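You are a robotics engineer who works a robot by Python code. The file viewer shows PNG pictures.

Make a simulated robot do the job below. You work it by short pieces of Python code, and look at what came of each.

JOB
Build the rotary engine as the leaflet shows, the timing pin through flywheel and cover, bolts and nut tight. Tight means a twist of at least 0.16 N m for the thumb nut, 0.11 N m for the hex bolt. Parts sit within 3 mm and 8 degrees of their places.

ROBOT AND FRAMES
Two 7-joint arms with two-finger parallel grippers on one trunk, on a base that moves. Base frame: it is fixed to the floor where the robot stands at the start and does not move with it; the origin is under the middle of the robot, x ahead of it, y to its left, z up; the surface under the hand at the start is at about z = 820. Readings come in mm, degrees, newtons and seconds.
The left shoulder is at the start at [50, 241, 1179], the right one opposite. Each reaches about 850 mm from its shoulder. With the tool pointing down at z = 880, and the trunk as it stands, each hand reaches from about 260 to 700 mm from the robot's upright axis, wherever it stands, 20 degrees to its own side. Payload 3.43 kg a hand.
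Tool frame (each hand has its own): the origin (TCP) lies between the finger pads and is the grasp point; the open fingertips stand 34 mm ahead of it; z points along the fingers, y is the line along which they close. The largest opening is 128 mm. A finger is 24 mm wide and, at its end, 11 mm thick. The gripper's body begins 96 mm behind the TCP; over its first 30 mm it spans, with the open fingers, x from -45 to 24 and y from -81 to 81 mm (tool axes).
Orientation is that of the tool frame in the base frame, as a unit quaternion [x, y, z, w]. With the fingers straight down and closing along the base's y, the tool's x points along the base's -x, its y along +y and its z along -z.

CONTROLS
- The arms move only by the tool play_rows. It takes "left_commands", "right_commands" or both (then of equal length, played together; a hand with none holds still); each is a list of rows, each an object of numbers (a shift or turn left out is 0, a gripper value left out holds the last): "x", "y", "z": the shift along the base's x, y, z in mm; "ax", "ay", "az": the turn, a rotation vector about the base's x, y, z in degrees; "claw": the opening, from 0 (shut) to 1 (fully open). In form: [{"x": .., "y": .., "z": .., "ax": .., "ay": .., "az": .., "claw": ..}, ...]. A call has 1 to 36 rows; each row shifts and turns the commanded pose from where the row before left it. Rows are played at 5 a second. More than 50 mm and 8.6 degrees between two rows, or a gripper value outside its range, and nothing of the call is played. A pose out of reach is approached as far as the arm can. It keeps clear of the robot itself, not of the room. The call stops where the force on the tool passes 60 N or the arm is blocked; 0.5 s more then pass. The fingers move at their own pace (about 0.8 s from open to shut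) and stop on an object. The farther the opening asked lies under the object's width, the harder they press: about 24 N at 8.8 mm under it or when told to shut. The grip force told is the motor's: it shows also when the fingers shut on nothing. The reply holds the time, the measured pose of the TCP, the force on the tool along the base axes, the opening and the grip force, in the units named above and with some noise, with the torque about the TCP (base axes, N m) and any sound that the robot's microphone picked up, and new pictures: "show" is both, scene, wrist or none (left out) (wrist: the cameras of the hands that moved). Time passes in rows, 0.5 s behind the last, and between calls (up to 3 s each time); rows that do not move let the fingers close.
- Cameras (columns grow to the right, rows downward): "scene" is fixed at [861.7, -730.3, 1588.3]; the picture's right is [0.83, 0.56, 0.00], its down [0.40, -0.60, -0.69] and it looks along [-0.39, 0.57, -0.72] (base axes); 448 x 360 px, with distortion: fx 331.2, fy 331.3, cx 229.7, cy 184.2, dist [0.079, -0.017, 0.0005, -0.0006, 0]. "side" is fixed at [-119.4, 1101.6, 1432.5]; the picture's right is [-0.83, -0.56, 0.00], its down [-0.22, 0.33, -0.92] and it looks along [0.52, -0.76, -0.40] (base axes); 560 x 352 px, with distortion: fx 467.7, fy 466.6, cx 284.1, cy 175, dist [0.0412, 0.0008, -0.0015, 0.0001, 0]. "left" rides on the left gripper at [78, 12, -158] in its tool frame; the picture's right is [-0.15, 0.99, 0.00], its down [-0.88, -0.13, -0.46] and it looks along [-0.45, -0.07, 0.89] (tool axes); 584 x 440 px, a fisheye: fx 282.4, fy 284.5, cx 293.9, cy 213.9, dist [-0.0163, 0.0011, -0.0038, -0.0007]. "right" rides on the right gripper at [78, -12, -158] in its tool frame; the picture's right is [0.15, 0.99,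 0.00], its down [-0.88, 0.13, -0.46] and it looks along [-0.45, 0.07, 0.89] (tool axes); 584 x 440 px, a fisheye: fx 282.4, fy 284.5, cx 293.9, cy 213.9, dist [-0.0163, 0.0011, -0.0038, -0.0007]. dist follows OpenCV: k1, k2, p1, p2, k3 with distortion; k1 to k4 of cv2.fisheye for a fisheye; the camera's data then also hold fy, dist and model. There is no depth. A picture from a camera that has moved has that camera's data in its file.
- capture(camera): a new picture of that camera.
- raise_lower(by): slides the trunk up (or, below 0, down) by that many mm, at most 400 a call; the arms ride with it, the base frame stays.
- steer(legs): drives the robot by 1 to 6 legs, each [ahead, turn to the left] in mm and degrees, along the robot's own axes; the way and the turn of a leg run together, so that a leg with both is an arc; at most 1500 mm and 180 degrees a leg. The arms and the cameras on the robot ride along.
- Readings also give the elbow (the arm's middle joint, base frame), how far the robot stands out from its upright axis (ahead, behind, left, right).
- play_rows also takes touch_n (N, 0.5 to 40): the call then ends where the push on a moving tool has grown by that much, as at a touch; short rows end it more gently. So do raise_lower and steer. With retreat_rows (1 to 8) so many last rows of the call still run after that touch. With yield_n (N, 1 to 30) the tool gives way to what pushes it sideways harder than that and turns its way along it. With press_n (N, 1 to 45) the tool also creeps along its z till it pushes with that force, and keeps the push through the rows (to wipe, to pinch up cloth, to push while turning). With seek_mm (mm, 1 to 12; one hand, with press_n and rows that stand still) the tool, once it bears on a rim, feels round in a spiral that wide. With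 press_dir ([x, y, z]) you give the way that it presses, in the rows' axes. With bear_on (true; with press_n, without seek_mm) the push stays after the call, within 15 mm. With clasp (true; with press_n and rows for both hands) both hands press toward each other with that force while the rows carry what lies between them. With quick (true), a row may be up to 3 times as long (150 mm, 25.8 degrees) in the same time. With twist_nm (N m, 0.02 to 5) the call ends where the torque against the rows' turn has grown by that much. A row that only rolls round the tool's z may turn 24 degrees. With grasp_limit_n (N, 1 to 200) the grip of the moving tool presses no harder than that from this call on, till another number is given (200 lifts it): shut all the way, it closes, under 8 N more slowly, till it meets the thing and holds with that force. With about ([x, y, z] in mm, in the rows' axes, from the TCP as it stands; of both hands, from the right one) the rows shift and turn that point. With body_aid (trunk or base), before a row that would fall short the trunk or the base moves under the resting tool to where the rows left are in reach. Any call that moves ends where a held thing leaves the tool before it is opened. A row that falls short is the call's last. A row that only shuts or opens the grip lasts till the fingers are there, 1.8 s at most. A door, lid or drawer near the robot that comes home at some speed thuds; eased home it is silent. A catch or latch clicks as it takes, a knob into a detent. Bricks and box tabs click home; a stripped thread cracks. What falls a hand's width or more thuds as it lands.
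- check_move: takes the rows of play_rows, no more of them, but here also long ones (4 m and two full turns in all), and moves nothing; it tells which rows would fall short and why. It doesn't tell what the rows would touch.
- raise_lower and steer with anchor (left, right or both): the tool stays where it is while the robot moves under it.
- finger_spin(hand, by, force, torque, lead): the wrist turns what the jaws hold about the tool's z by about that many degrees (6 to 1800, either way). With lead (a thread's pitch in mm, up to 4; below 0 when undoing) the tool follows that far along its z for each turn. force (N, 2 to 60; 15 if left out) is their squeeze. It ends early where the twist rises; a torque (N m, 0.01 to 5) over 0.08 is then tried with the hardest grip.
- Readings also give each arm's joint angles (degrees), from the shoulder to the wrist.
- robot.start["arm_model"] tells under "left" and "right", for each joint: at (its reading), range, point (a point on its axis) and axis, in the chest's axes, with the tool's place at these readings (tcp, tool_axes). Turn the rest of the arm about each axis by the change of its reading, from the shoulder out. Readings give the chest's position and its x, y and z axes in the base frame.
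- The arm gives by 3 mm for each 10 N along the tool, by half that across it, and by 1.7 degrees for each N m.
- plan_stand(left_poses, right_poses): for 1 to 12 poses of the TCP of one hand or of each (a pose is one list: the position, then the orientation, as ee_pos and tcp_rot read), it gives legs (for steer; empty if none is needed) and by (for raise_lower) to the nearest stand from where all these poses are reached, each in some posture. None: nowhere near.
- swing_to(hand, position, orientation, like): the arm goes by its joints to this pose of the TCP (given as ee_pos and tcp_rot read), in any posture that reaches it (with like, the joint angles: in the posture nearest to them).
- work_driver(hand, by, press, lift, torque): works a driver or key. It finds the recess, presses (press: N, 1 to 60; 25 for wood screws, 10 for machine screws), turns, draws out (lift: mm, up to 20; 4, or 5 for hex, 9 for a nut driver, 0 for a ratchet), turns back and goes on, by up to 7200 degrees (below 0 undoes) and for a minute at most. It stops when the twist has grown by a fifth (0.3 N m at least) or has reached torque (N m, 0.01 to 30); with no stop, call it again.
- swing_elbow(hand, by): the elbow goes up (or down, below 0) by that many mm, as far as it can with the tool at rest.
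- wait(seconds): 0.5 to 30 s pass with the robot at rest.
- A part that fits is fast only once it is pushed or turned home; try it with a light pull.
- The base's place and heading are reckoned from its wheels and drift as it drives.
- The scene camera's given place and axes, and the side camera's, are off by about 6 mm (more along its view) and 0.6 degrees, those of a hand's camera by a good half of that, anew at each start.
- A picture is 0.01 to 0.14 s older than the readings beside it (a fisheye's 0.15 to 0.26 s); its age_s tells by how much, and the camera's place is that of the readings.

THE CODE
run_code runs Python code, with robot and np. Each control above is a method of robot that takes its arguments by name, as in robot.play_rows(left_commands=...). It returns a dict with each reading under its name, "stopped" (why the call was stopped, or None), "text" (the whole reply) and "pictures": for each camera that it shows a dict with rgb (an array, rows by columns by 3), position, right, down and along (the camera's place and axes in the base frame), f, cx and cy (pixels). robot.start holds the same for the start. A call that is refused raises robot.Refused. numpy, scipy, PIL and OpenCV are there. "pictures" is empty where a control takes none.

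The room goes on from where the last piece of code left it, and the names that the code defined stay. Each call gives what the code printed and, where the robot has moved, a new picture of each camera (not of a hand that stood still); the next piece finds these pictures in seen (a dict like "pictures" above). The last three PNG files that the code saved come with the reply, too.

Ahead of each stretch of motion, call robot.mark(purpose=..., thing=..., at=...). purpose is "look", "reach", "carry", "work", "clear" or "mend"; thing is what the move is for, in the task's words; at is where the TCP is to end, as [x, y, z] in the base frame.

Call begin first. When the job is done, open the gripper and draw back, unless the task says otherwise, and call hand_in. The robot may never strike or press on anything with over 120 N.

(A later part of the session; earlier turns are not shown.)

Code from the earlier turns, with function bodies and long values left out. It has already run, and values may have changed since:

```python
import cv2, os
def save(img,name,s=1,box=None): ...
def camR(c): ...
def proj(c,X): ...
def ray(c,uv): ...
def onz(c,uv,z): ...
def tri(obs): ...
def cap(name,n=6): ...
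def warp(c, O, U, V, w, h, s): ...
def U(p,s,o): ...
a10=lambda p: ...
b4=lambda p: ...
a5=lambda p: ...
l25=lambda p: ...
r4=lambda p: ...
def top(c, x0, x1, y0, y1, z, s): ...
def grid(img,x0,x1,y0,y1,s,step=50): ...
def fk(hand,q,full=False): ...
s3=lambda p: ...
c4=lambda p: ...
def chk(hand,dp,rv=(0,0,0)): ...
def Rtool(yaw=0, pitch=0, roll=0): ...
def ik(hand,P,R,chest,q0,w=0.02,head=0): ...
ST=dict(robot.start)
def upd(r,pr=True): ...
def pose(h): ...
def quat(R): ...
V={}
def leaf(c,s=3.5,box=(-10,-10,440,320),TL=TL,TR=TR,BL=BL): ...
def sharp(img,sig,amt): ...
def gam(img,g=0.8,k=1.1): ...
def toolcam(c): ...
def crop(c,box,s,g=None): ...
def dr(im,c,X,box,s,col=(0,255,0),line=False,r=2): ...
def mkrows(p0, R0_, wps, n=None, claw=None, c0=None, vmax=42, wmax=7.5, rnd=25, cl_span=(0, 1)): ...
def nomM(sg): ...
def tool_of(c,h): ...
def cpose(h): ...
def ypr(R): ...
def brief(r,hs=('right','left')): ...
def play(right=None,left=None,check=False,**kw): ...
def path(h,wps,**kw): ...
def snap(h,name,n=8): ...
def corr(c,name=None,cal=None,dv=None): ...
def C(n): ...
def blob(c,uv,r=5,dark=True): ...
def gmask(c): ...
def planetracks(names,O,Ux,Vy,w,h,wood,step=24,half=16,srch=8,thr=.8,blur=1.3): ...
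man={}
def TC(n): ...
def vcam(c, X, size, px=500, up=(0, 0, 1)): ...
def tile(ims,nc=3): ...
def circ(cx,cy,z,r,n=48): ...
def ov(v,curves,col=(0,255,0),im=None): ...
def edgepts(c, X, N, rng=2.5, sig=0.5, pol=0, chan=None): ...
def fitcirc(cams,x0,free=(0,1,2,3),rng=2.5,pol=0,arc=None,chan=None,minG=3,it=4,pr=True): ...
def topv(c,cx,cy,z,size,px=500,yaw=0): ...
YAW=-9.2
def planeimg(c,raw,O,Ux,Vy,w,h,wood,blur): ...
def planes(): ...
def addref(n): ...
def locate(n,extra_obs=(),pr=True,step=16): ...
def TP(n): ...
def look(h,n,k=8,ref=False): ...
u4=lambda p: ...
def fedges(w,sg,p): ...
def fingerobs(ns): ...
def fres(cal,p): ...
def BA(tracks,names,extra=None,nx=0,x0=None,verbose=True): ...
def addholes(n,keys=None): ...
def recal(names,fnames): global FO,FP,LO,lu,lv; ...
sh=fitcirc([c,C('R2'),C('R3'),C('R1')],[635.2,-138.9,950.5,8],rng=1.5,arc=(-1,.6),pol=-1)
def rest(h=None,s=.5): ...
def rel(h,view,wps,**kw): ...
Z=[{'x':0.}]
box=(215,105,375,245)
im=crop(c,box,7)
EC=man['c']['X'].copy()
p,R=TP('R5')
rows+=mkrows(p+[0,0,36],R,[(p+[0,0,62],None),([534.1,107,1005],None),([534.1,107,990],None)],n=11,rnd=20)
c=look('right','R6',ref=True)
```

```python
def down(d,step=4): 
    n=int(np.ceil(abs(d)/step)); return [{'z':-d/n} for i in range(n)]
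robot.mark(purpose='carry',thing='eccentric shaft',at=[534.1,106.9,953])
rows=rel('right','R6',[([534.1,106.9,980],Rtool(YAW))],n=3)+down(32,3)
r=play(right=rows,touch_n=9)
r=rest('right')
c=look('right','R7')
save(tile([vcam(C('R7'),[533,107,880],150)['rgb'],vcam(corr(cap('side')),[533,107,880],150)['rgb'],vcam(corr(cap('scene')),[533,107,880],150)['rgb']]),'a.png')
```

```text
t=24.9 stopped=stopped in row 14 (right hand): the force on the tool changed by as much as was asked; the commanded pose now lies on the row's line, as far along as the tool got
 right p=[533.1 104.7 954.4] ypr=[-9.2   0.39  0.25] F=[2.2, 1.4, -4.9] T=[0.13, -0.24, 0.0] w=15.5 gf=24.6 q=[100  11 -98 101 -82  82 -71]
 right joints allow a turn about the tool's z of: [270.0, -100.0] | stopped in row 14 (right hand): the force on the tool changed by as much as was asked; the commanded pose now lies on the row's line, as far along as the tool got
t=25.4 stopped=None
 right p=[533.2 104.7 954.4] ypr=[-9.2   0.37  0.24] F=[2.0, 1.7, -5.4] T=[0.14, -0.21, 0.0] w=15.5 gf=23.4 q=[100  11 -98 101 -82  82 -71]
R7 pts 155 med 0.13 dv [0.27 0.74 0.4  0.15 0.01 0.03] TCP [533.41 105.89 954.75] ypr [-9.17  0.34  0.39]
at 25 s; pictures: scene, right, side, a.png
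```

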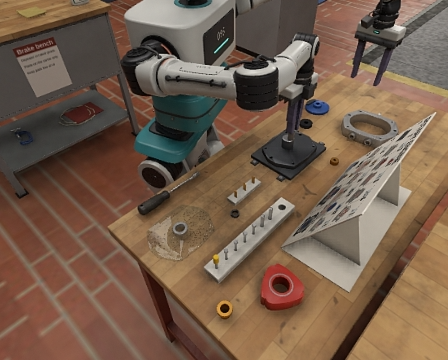

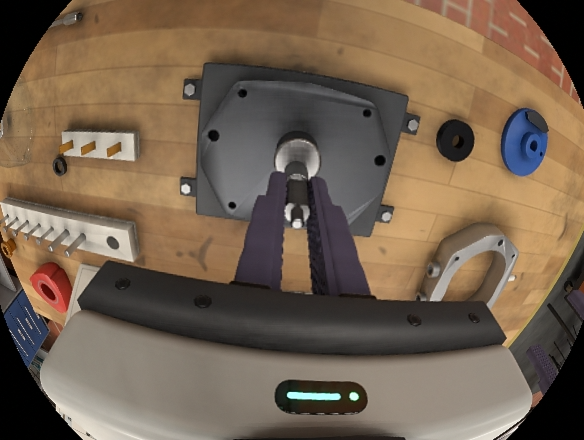

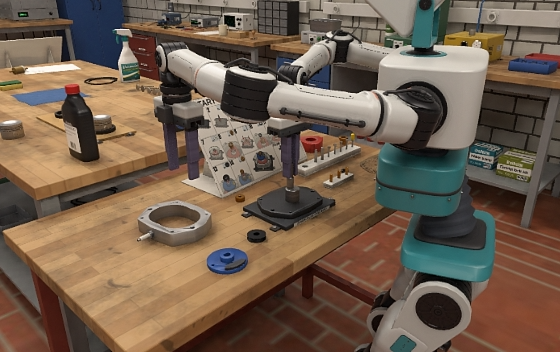

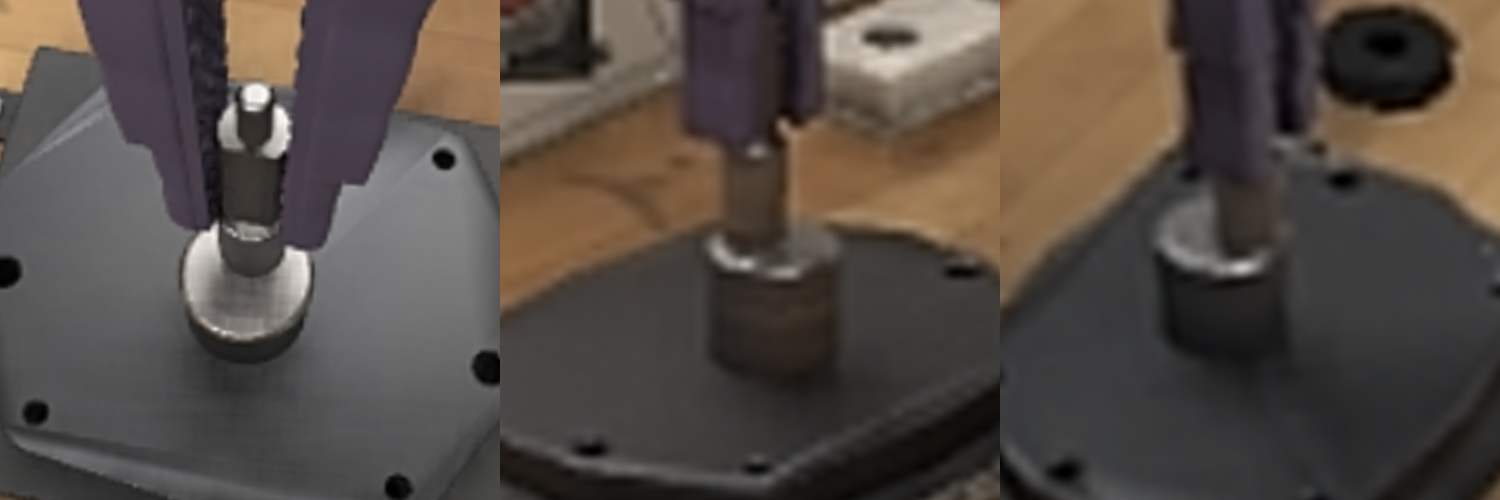

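```python
u6=blob(V['R6'],(124,228),8); u7=blob(V['R7'],(112,243),8)
SD=corr(cap('side')); SC=corr(cap('scene'))
v=vcam(SD,[533,107,880],150); 
print(tri([(C('R6'),u6),(C('R7'),u7),(v,(390,37))]))
vs={n:vcam(C(n),[747,-353,845],150) for n in ['R1','R2','R3','R4d','L2','scene']}
save(tile([v['rgb'] for v in vs.values()]),'a.png')
ring=fitcirc([C(n) for n in ['R1','R2','R3','scene']],[747,-353,853,20],rng=4,it=6)
save(tile([topv(C(n),ring[0],ring[1],ring[2],150,yaw=0) for n in ['R1','R2','R3','R4d','L2','scene']]),'b.png')
```

```text
(array([ 633.652, -138.105,  843.347]), [[-0.0, -0.0], [0.0, 0.1], [0.4, 0.1]])
circle [ 746.18 -356.34  854.91   22.45] n 245 med 0.24
at 25 s; pictures: a.png, b.png
```

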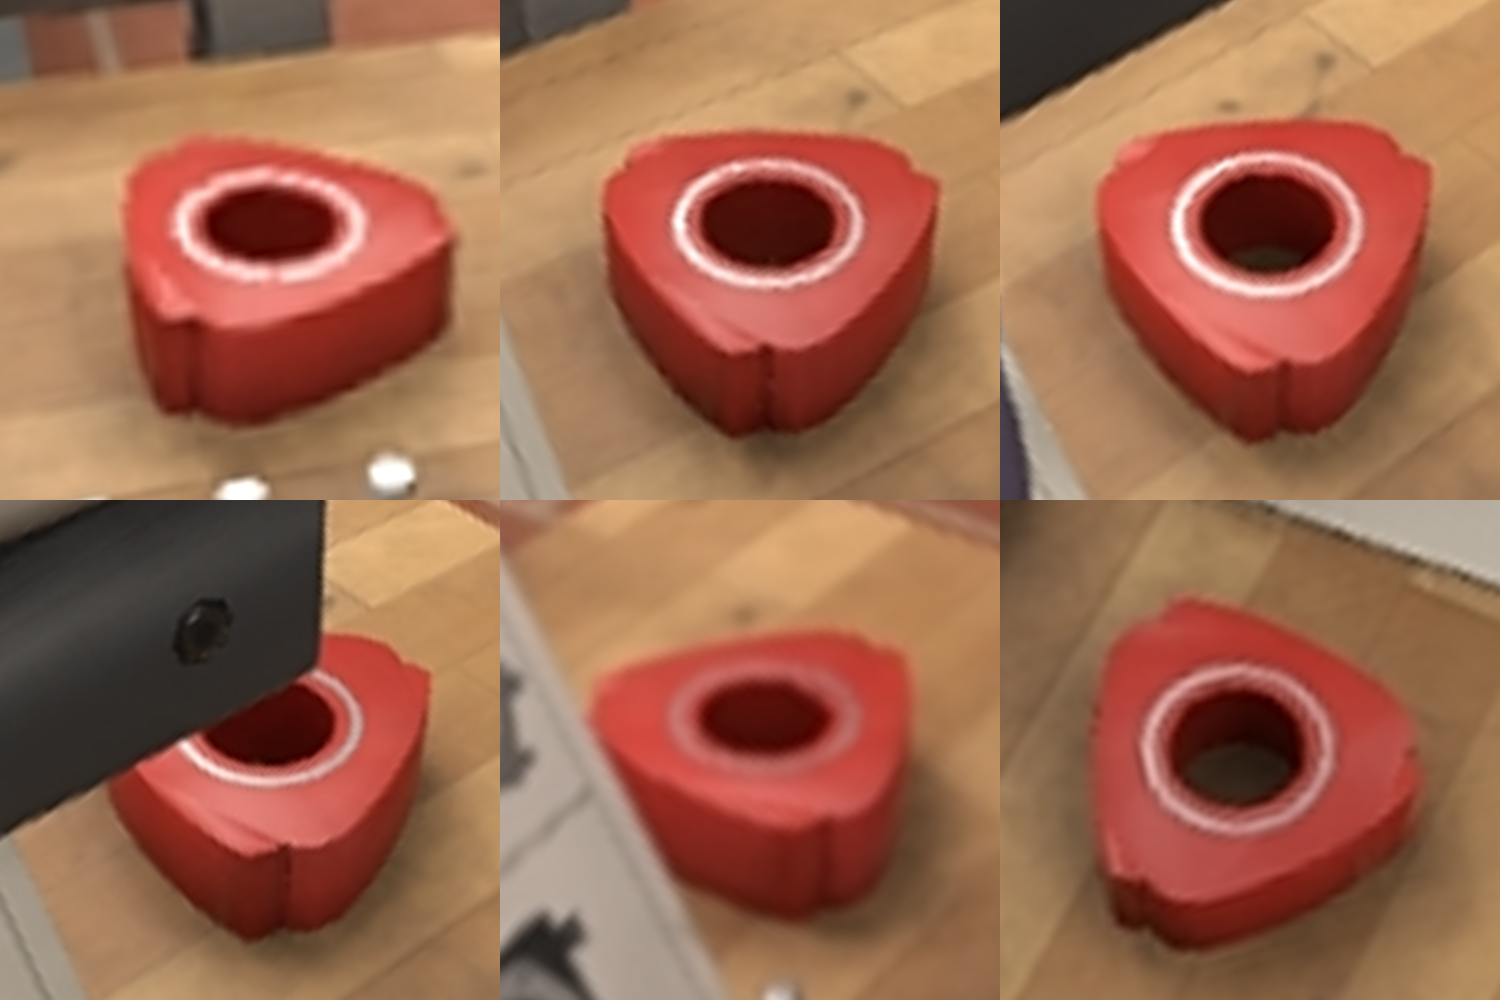

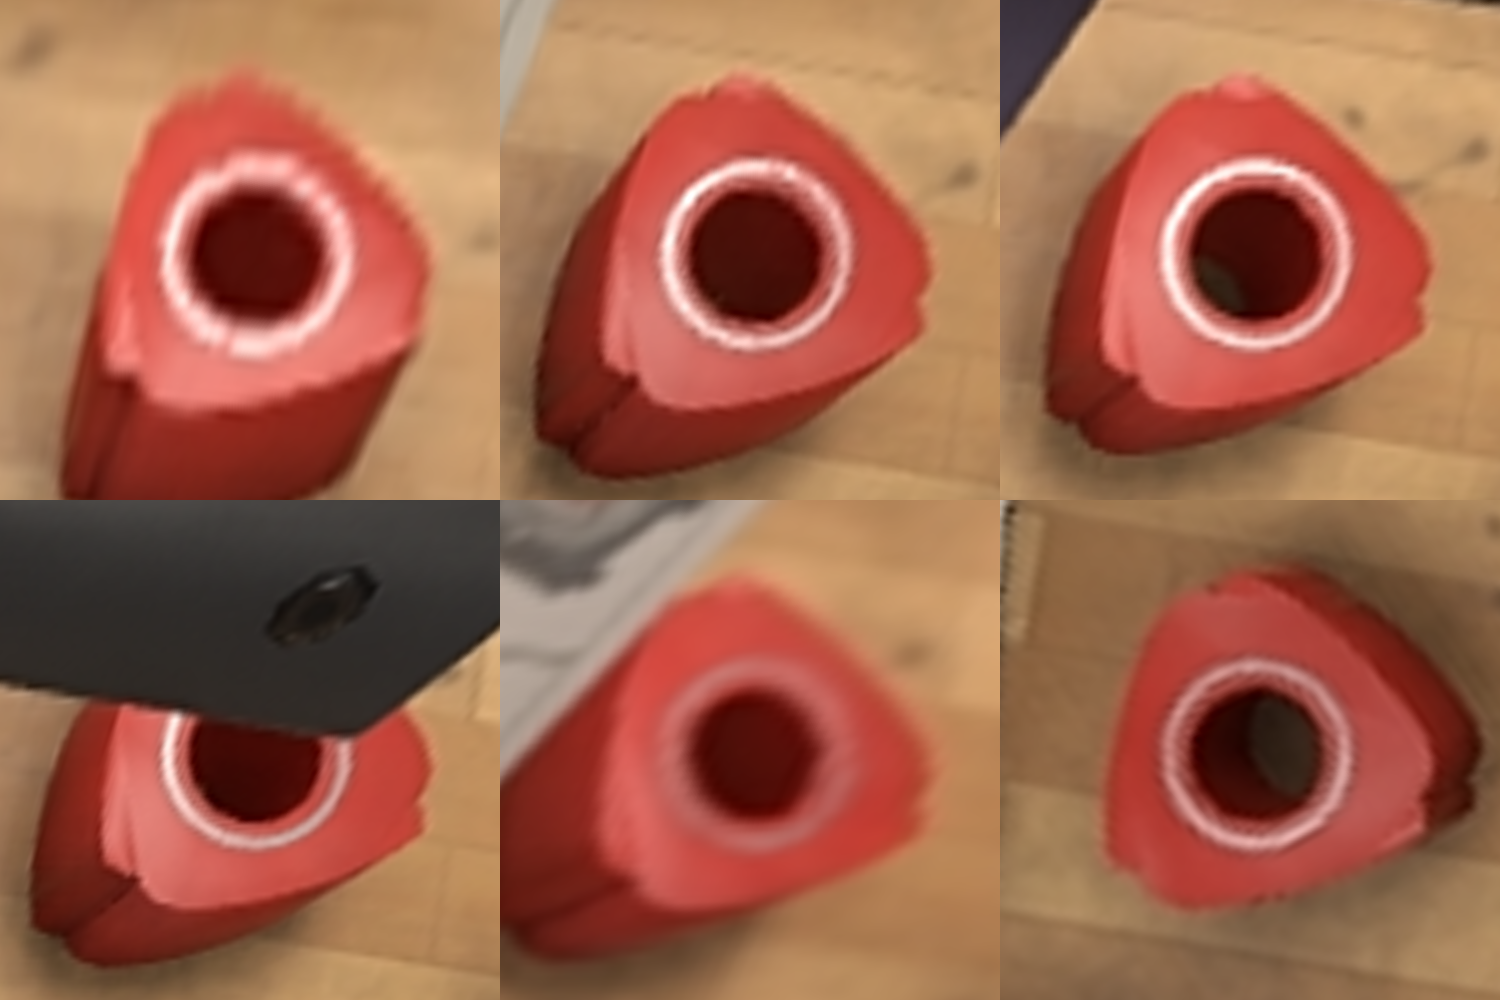

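```python
r=play(right=[{'x':.7,'y':1.0,'z':-1.5},{'x':0.}])
robot.mark(purpose='clear',thing='eccentric shaft',at=[534,107,1025])
r=play(right=[{'claw':34/128}])
p,R=cpose('right')
robot.mark(purpose='reach',thing='rotor',at=[744.5,-363,930])
rows=mkrows(p,R,[(p+[0,0,80],None),([650,-260,1020],Rtool(-14)),([744.5,-363,965],Rtool(-15.5)),([744.5,-363,930],None)],claw=120,c0=34,cl_span=(.25,.8),rnd=22)
print(len(rows))
r=play(right=rows+Z*2,check=True)
c=look('right','R8',ref=True)
save(tile([vcam(c,[747,-357,845],150)['rgb'],vcam(corr(cap('side')),[533,107,900],150)['rgb'],vcam(corr(cap('scene')),[533,107,900],150)['rgb']]),'a.png')
```

```text
t=26.1 stopped=None
 right p=[534.1 105.8 955. ] ypr=[-9.23  0.01 -0.09] F=[1.4, 0.1, -2.7] T=[0.01, -0.15, 0.01] w=15.5 gf=24.0 q=[100  11 -98 100 -82  82 -72]
 right joints allow a turn about the tool's z of: [270.0, -100.0]
t=26.9 stopped=None
 right p=[535.6 105.1 953.5] ypr=[-9.84  0.13 -0.03] F=[-0.2, -0.2, -0.1] T=[0.03, 0.02, 0.0] w=33.7 gf=0.0 q=[100  11 -98 100 -82  82 -71]
 right joints allow a turn about the tool's z of: [270.0, -100.0]
18
t=31.0 stopped=None
 right p=[ 744.1 -364.   930.9] ypr=[-15.02   0.01   0.  ] F=[-0.7, -0.7, 0.0] T=[0.01, -0.02, -0.02] w=120.2 gf=0.1 q=[  93   64  -97   74  -88   86 -145]
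 right joints allow a turn about the tool's z of: [310.0, -20.0]
R8 pts 63 med 0.18 dv [-0.68  0.19 -0.33  0.12  0.13  0.06] TCP [ 743.12 -363.38  930.39] ypr [-14.96  -0.15   0.08]
at 31 s; pictures: scene, right, side, a.png
```

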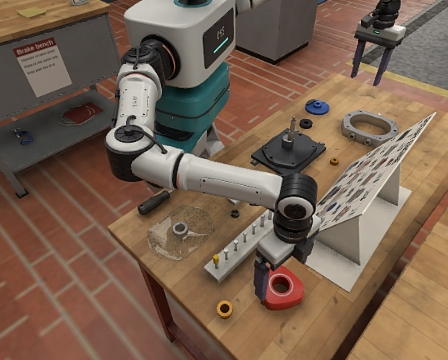

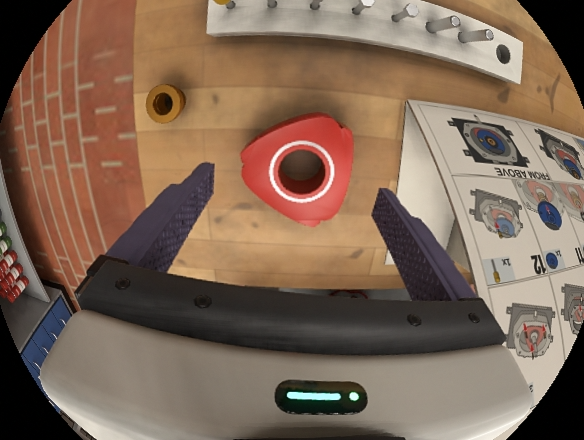

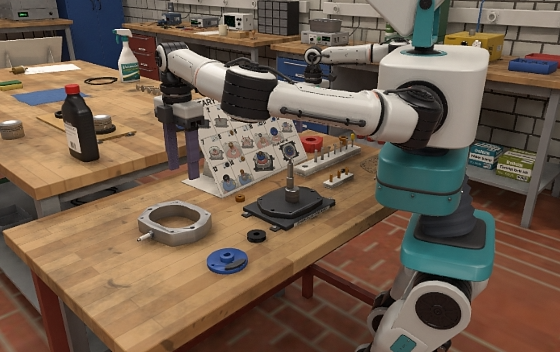

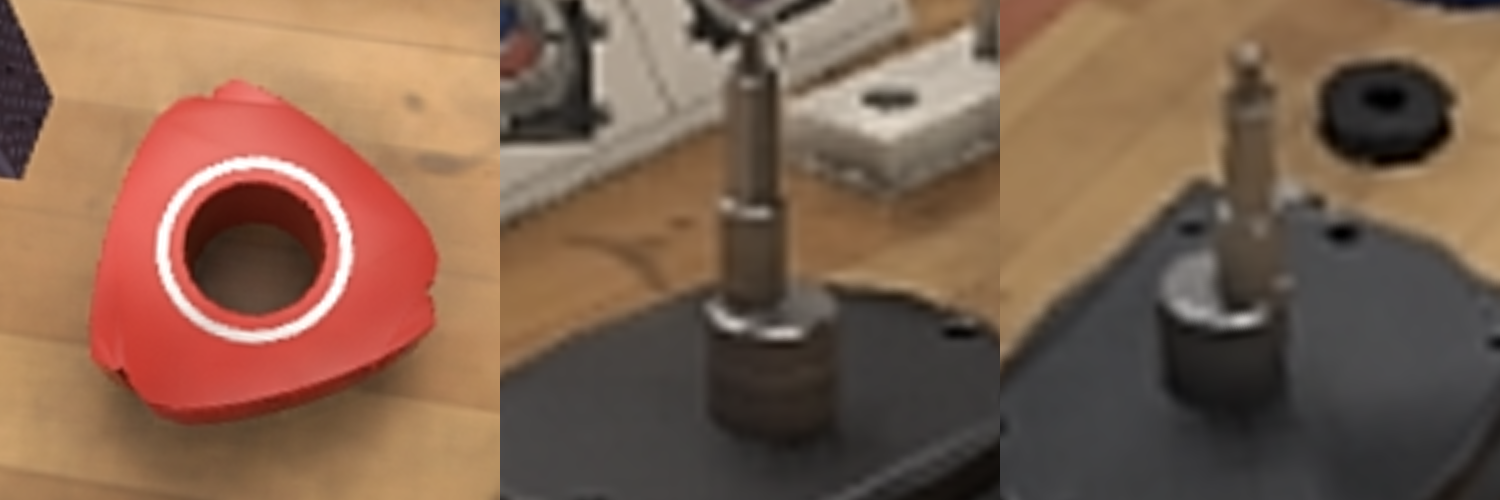

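```python
cs=[C(n) for n in ['R8','R2','R3','R1']]
Gc=lambda im:im[...,1]
ro=fitcirc(cs,[746,-357,855,29],rng=2,pol=-1,chan=Gc); ri=fitcirc(cs,[746,-357,855,26],rng=2,pol=1,chan=Gc)
rb=fitcirc(cs[:1],[ri[0],ri[1],ri[2],20.5],free=(0,1,3),rng=2,pol=1,chan=lambda im:im[...,0])
RC=(ro[:3]+ri[:3])/2; print(RC)
im=topv(C('R8'),RC[0],RC[1],RC[2],130,px=1040,yaw=14.5)
for a in(0,120,240):
    e=(int(519.5-500*np.sin(np.radians(a))),int(519.5-500*np.cos(np.radians(a)))); cv2.line(im,(520,520),e,(0,255,0),1)
for rr_ in(40,45,50,55): cv2.circle(im,(520,520),rr_*8,(0,255,255),1)
save(im,'a.png')
```

```text
circle [ 744.87 -358.35  854.75   28.28] n 292 med 0.11
circle [ 744.53 -358.21  855.1    24.64] n 275 med 0.2
circle [ 744.56 -358.27  855.1    20.39] n 73 med 0.1
[ 744.701 -358.282  854.925]
at 31 s; pictures: a.png
```

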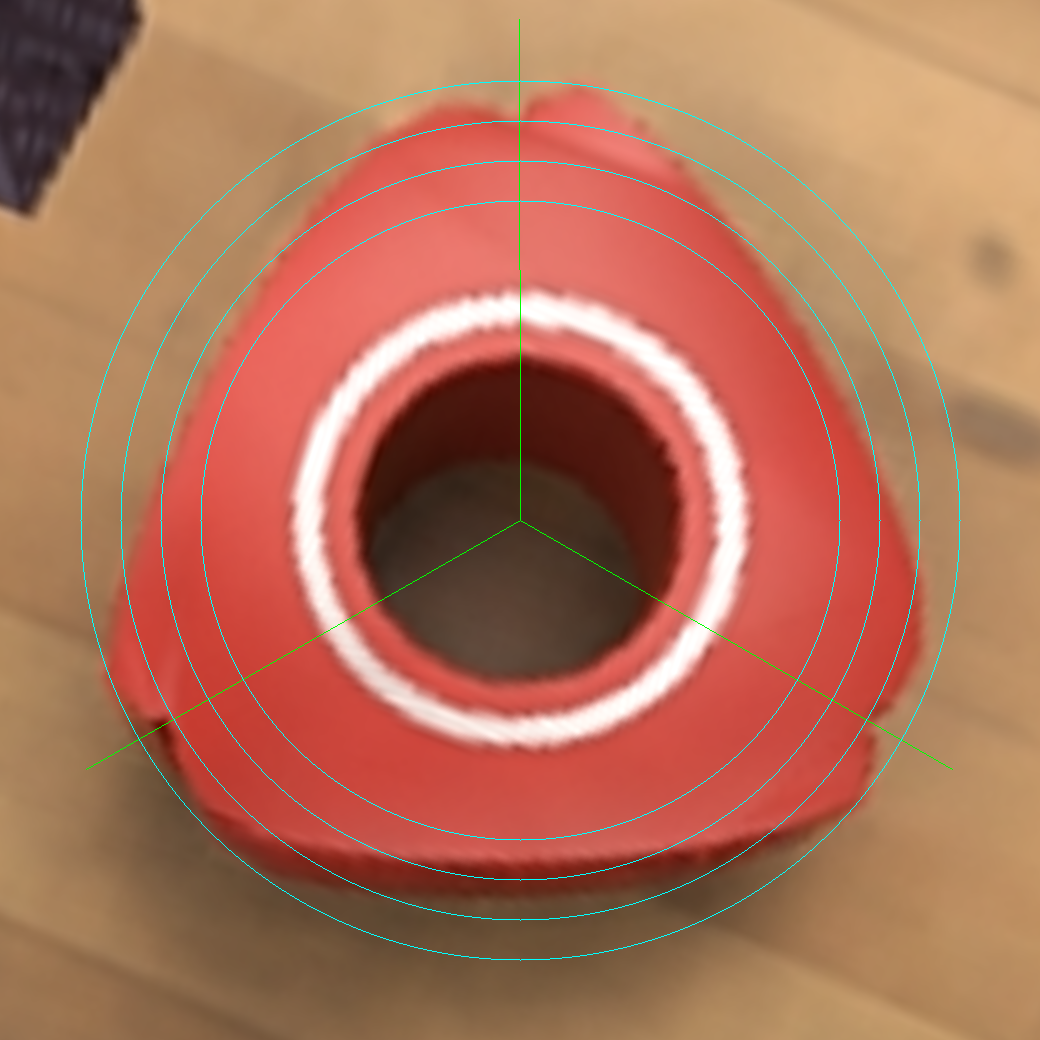

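```python
robot.mark(purpose='reach',thing='rotor',at=[743.1,-364.1,861])
rows=rel('right','R8',[([743.1,-364.1,861],Rtool(-15.5))],n=7,claw=110)
r=play(right=rows+Z+[{'claw':0.}]+Z*2,check=True)
c=look('right','R9')
def rotorfit(c,z,x0):
    ro=fitcirc([c],[x0[0],x0[1],z,28.28],free=(0,1),rng=3,pol=-1,chan=Gc,it=5); rb=fitcirc([c],[ro[0],ro[1],z,20.4],free=(0,1),rng=2,pol=1,chan=lambda im:im[...,0])
    return (ro[:3]+rb[:3])/2
rc=rotorfit(c,RC[2],RC); p,R=TP('R9'); RIH=R.T@(rc-p); print(rc,RIH)
def rotview(c,rc,yaw):
    im=topv(c,rc[0],rc[1],rc[2],130,px=1040,yaw=yaw)
    for a in(0,120,240):
        e=(int(519.5-500*np.sin(np.radians(a))),int(519.5-500*np.cos(np.radians(a)))); cv2.line(im,(520,520),e,(0,255,0),1)
    return im
save(rotview(c,rc,14.5),'a.png')
```

```text
t=33.8 stopped=stopped in row 9 (right hand): the force on the tool passed its limit at 83 N (the readings are from after the stop); the commanded pose is now the measured one
 right p=[ 748.2 -366.2  887.7] ypr=[-16.27   0.72  -4.67] F=[1.7, 3.5, 1.8] T=[-0.25, 0.07, -0.02] w=53.5 gf=0.1 q=[  90   61 -102   71  -90   82 -142]
 right joints allow a turn about the tool's z of: [310.0, -30.0] | stopped in row 9 (right hand): the force on the tool passed its limit at 83 N (the readings are from after the stop); the commanded pose is now the measured one
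R9 pts 38 med 0.34 dv [ 0.52 -0.18 -0.22 -0.18 -0.03  0.35] TCP [ 748.93 -366.45  887.57] ypr [-15.92   0.8   -4.84]
circle [ 743.84 -356.33  854.93   28.28] n 9 med 0.47
circle [ 742.65 -354.55  854.93   20.4 ] n 11 med 0.2
[ 743.244 -355.441  854.925] [ 8.94  11.736 31.643]
at 34 s; hardest force stop 83 N; pictures: scene, right, side, a.png
```

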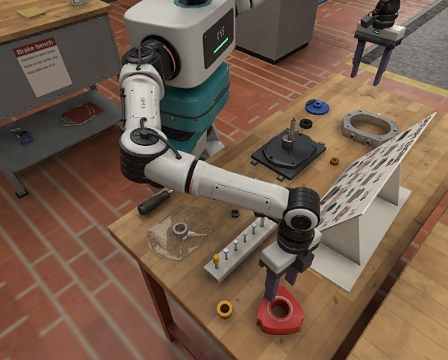

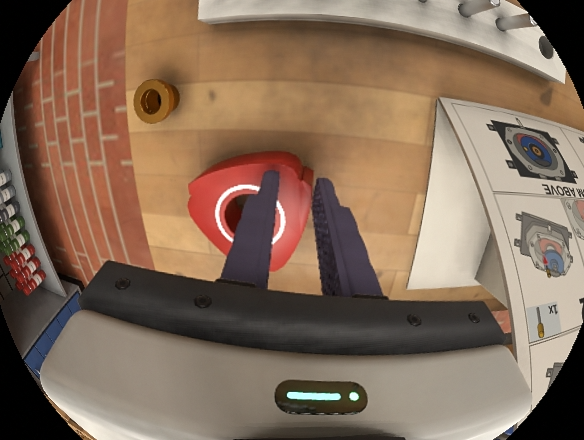

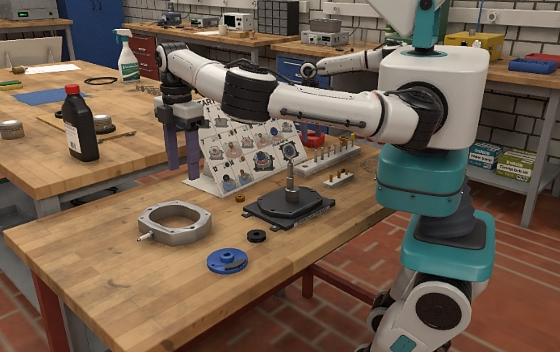

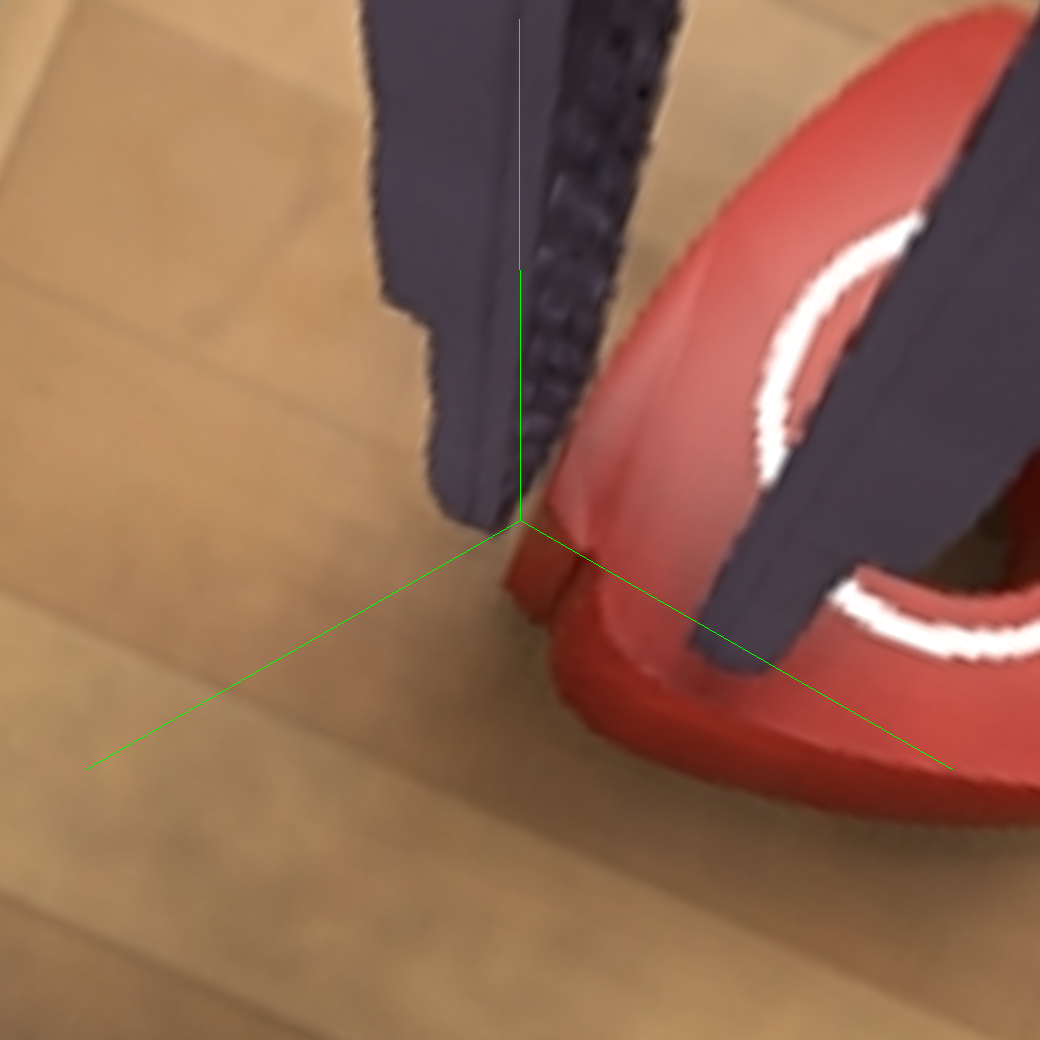

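```python
c=C('R9'); est=onz(c,(250.5,216),855); print(est)
a=np.radians(-119); g=est[:2]+8*np.array([np.cos(a),np.sin(a)])
robot.mark(purpose='mend',thing='rotor',at=[g[0],g[1],920])
p,R=cpose('right')
rows=mkrows(p,R,[(p+[0,0,22],None),([g[0],g[1],920],Rtool(-29))],n=8,claw=128,cl_span=(.3,.31),rnd=10)
r=play(right=rows+Z*3,check=True)
c=look('right','R10')
rc=rotorfit(c,RC[2],est); print(rc)
save(rotview(c,rc,1),'a.png')
```

```text
[ 766.443 -406.857  855.   ]
t=36.1 stopped=None
 right p=[ 761.6 -416.1  914.5] ypr=[-29.19  -0.02   0.4 ] F=[0.0, 0.0, 0.5] T=[0.01, -0.02, 0.0] w=127.5 gf=0.1 q=[  91   63  -98   61  -86   84 -142]
 right joints allow a turn about the tool's z of: [310.0, -30.0]
R10 pts 24 med 0.2 dv [-0.46  0.07 -0.16  0.    0.03  0.12] TCP [ 761.15 -415.89  914.26] ypr [-29.08  -0.04   0.39]
circle [ 768.69 -409.22  854.93   28.28] n 73 med 0.2
circle [ 768.49 -409.13  854.93   20.4 ] n 73 med 0.1
[ 768.59  -409.178  854.925]
at 36 s; pictures: scene, right, side, a.png
```

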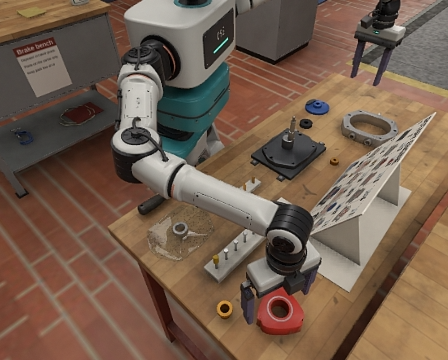

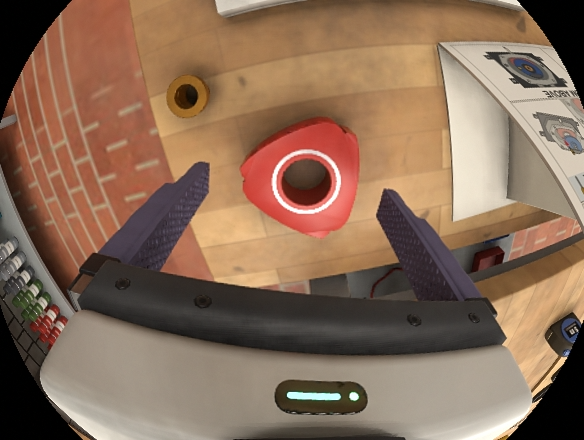

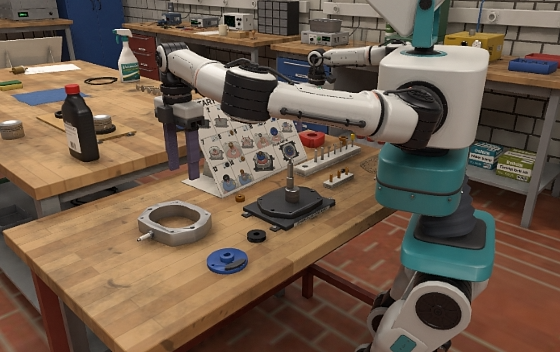

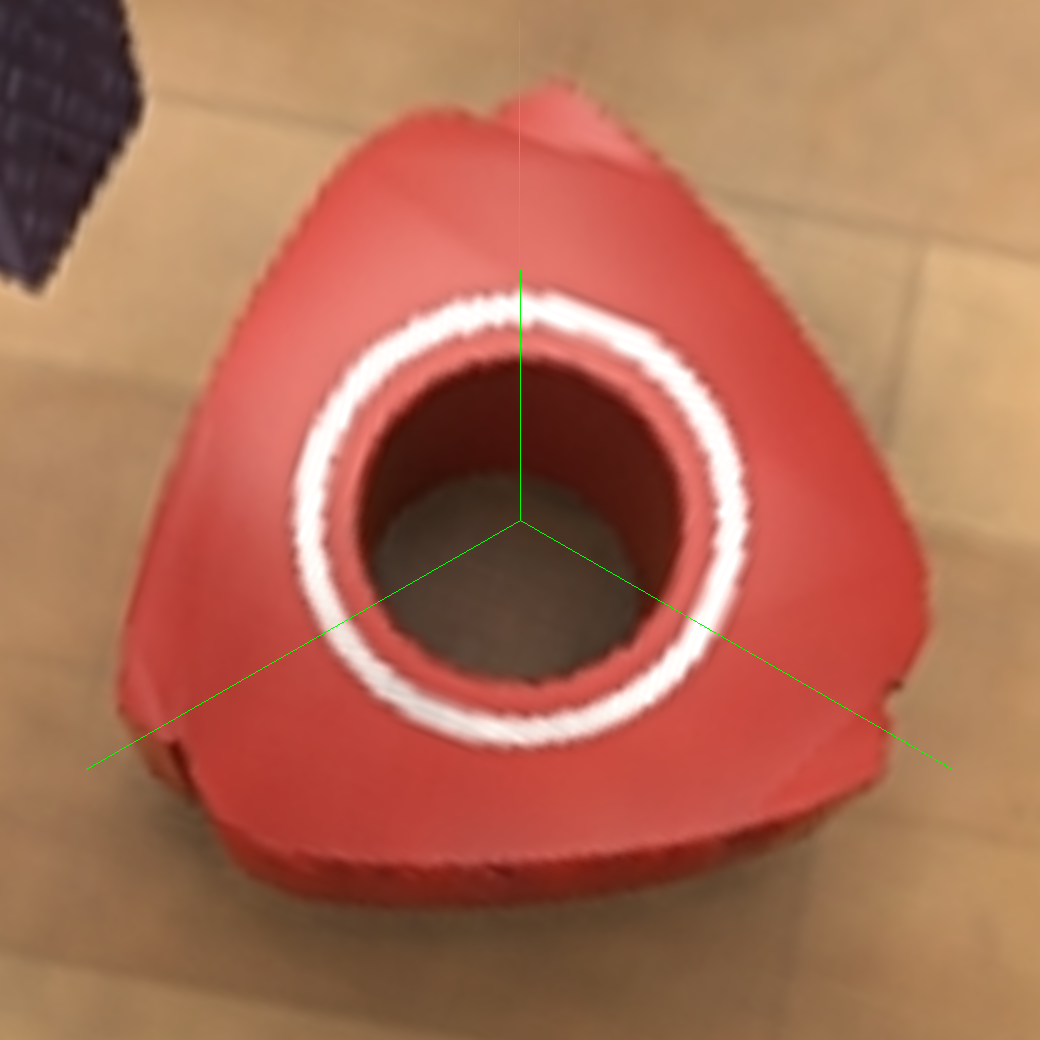

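```python
robot.mark(purpose='reach',thing='rotor',at=[765.2,-416.4,861])
rows=rel('right','R10',[([765.2,-416.4,902],Rtool(-25.2))],n=3)+down(41,6)
r=play(right=rows+Z,touch_n=8)
r=rest('right')
c=look('right','R11')
rc=rotorfit(c,RC[2],rc); print(rc)
save(c['rgb'],'a.png',4,(160,90,440,290))
```

```text
t=38.8 stopped=None
 right p=[ 765.3 -416.6  861.6] ypr=[-25.12   0.05   0.47] F=[-0.7, 0.2, -0.4] T=[-0.03, 0.0, 0.03] w=127.5 gf=0.1 q=[  85   61  -99   57  -84   77 -148]
 right joints allow a turn about the tool's z of: [320.0, -20.0]
t=39.3 stopped=None
 right p=[ 764.9 -416.9  861.8] ypr=[-25.15   0.07   0.45] F=[0.1, 0.2, 1.0] T=[0.01, 0.0, 0.0] w=127.5 gf=0.1 q=[  85   61  -99   57  -84   77 -148]
R11 pts 9 med 0.2 dv [-0.87 -0.75 -0.22 -0.07  0.07 -0.01] TCP [ 763.84 -417.86  861.5 ] ypr [-25.16   0.04   0.35]
circle [ 768.75 -409.34  854.93   28.28] n 73 med 0.2
circle [ 768.4  -409.24  854.93   20.4 ] n 73 med 0.19
[ 768.573 -409.291  854.925]
at 39 s; pictures: scene, right, side, a.png
```

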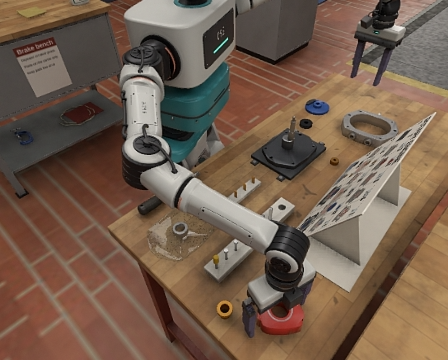

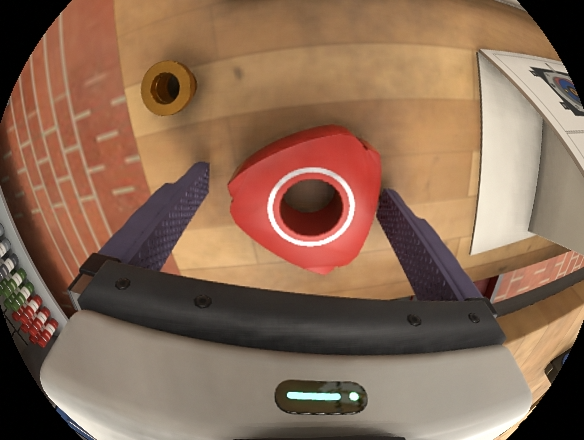

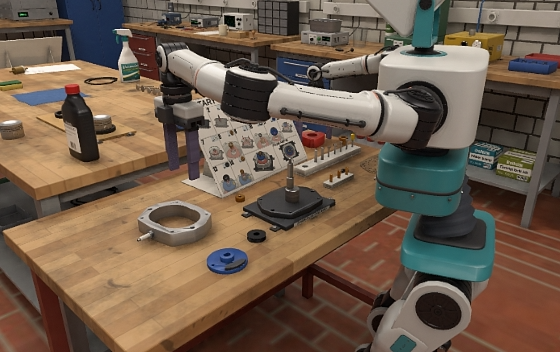

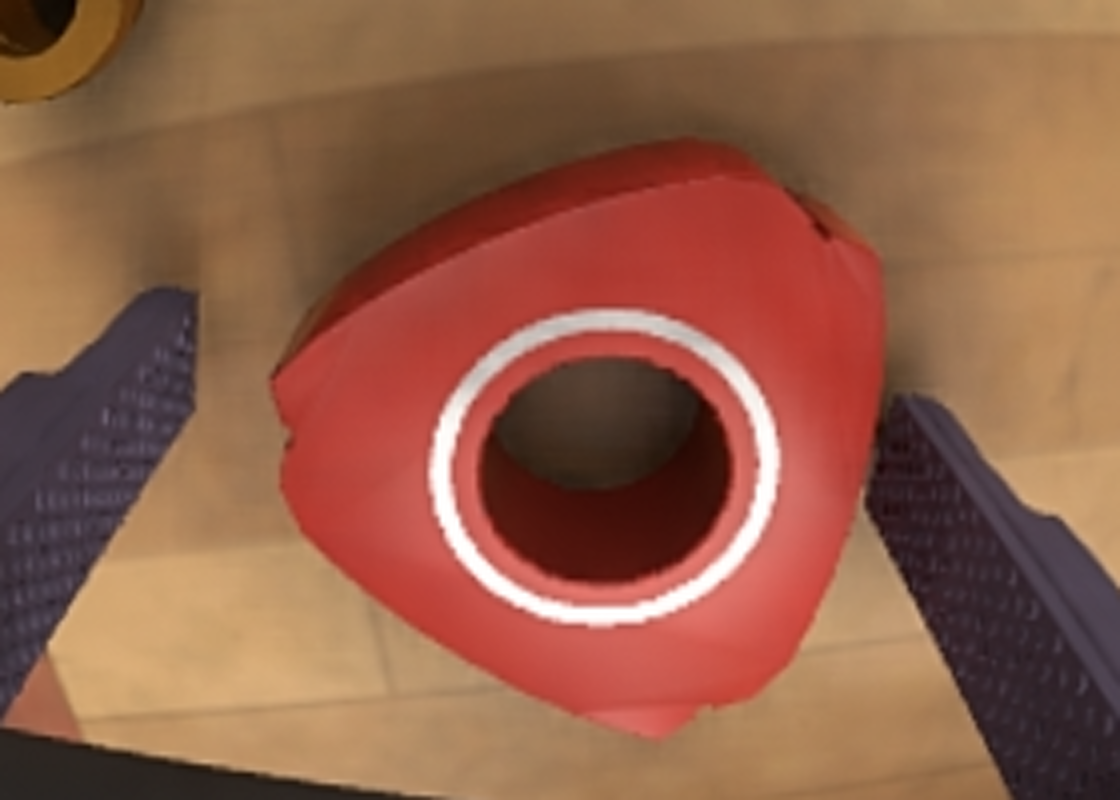

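```python
rows=rel('right','R11',[([765.4,-416.0,861.5],Rtool(-25.2))],n=1)
r=play(right=rows+[{'claw':0.}]+Z*2)
c=look('right','R12')
rc=rotorfit(c,RC[2],rc); p,R=TP('R12'); RIH=R.T@(rc-p); print(rc,RIH)
save(rotview(c,rc,4.8),'a.png')
```

```text
t=40.6 stopped=None
 right p=[ 767.3 -415.7  861.3] ypr=[-25.14   0.3   -0.21] F=[0.4, 0.4, 2.3] T=[-0.09, 0.25, -0.03] w=97.5 gf=23.8 q=[  85   60  -99   57  -85   77 -147]
 right joints allow a turn about the tool's z of: [320.0, -20.0]
R12 pts 8 med 0.11 dv [-1.03  0.13 -0.43 -0.    0.1   0.07] TCP [ 766.05 -415.5   860.72] ypr [-25.07   0.21  -0.25]
circle [ 768.01 -409.94  854.93   28.28] n 73 med 0.22
circle [ 767.74 -409.78  854.93   20.4 ] n 73 med 0.2
[ 767.876 -409.857  854.925] [0.76  5.909 5.763]
at 41 s; pictures: scene, right, side, a.png
```

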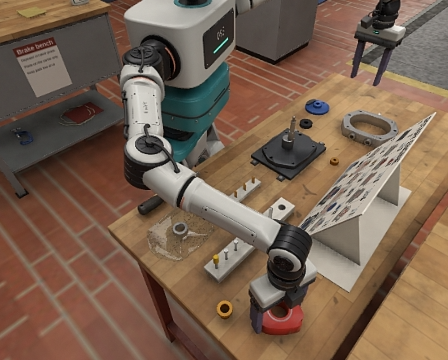

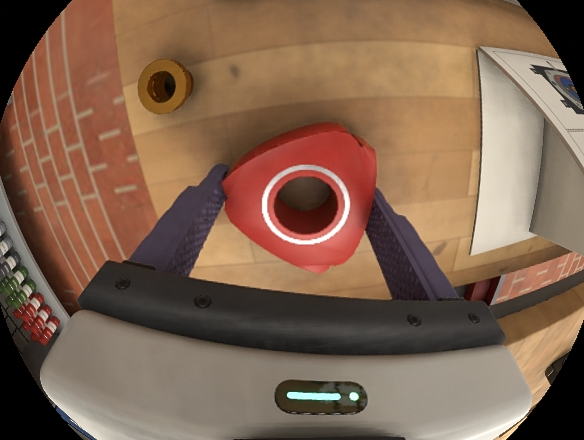

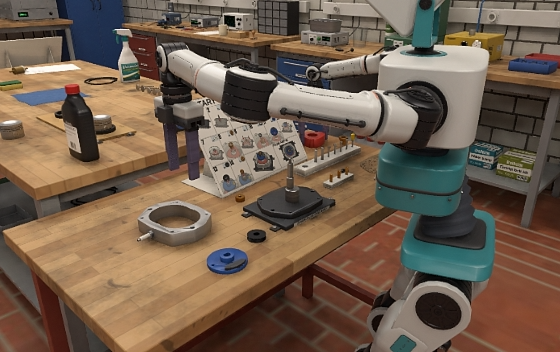

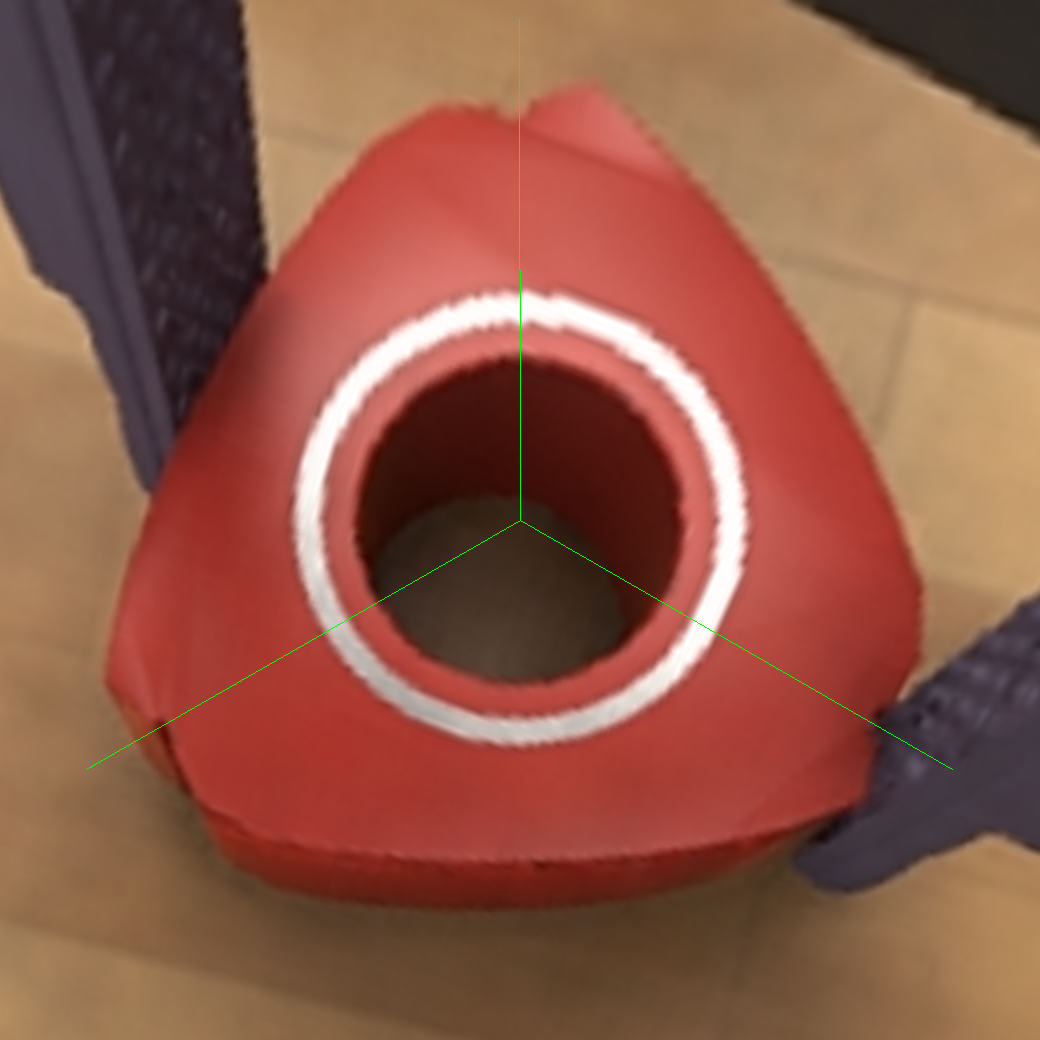

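```python
EU=np.array([np.cos(np.radians(YAW)),np.sin(np.radians(YAW)),0]); ER=np.array([EU[1],-EU[0],0])
def E(r,u,z): return np.array([EC[0],EC[1],z])+r*ER+u*EU
Rp=Rtool(-39.3); tgt=E(0,-9+4,0)-Rp@[RIH[0],RIH[1],0]; print(tgt)
robot.mark(purpose='carry',thing='rotor',at=[tgt[0],tgt[1],1030])
p,R=TP('R12')
rows=mkrows(p,R,[(p+[0,0,70],None),([690,-340,1020],Rtool(-29)),([tgt[0]+15,tgt[1]-50,1036],Rp),([tgt[0],tgt[1],1032],Rp)],vmax=36,rnd=30)
print(len(rows))
r=play(right=rows+Z*2,check=True)
c=look('right','R13')
p,R=TP('R13'); rc=p+R@RIH; print(rc); rc=rotorfit(c,rc[2],rc); print(R.T@(rc-p))
save(tile([vcam(corr(cap('side')),[533,107,950],220,700)['rgb'],vcam(corr(cap('scene')),[533,107,950],220,700)['rgb']],2),'a.png')
save(rotview(c,rc,YAW),'b.png')
```

```text
[525.452 102.643   0.   ]
21
t=45.3 stopped=None
 right p=[ 526.7  104.6 1035.3] ypr=[-39.3   -0.03  -0.05] F=[-0.1, 0.4, -6.2] T=[-0.02, 0.04, -0.01] w=97.5 gf=24.1 q=[107  12 -92  99 -73  89 -42]
 right joints allow a turn about the tool's z of: [260.0, -130.0]
R13 pts 128 med 0.14 dv [ 0.53 -0.11 -0.46 -0.04  0.    0.02] TCP [ 527.29  104.39 1034.82] ypr [-39.28  -0.    -0.08]
[ 530.439  109.434 1029.045]
circle [ 530.59  109.33 1029.04   28.28] n 73 med 0.27
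circle [ 530.31  109.55 1029.04   20.4 ] n 69 med 0.29
[0.759 5.921 5.763]
at 45 s; pictures: scene, right, side, a.png, b.png
```

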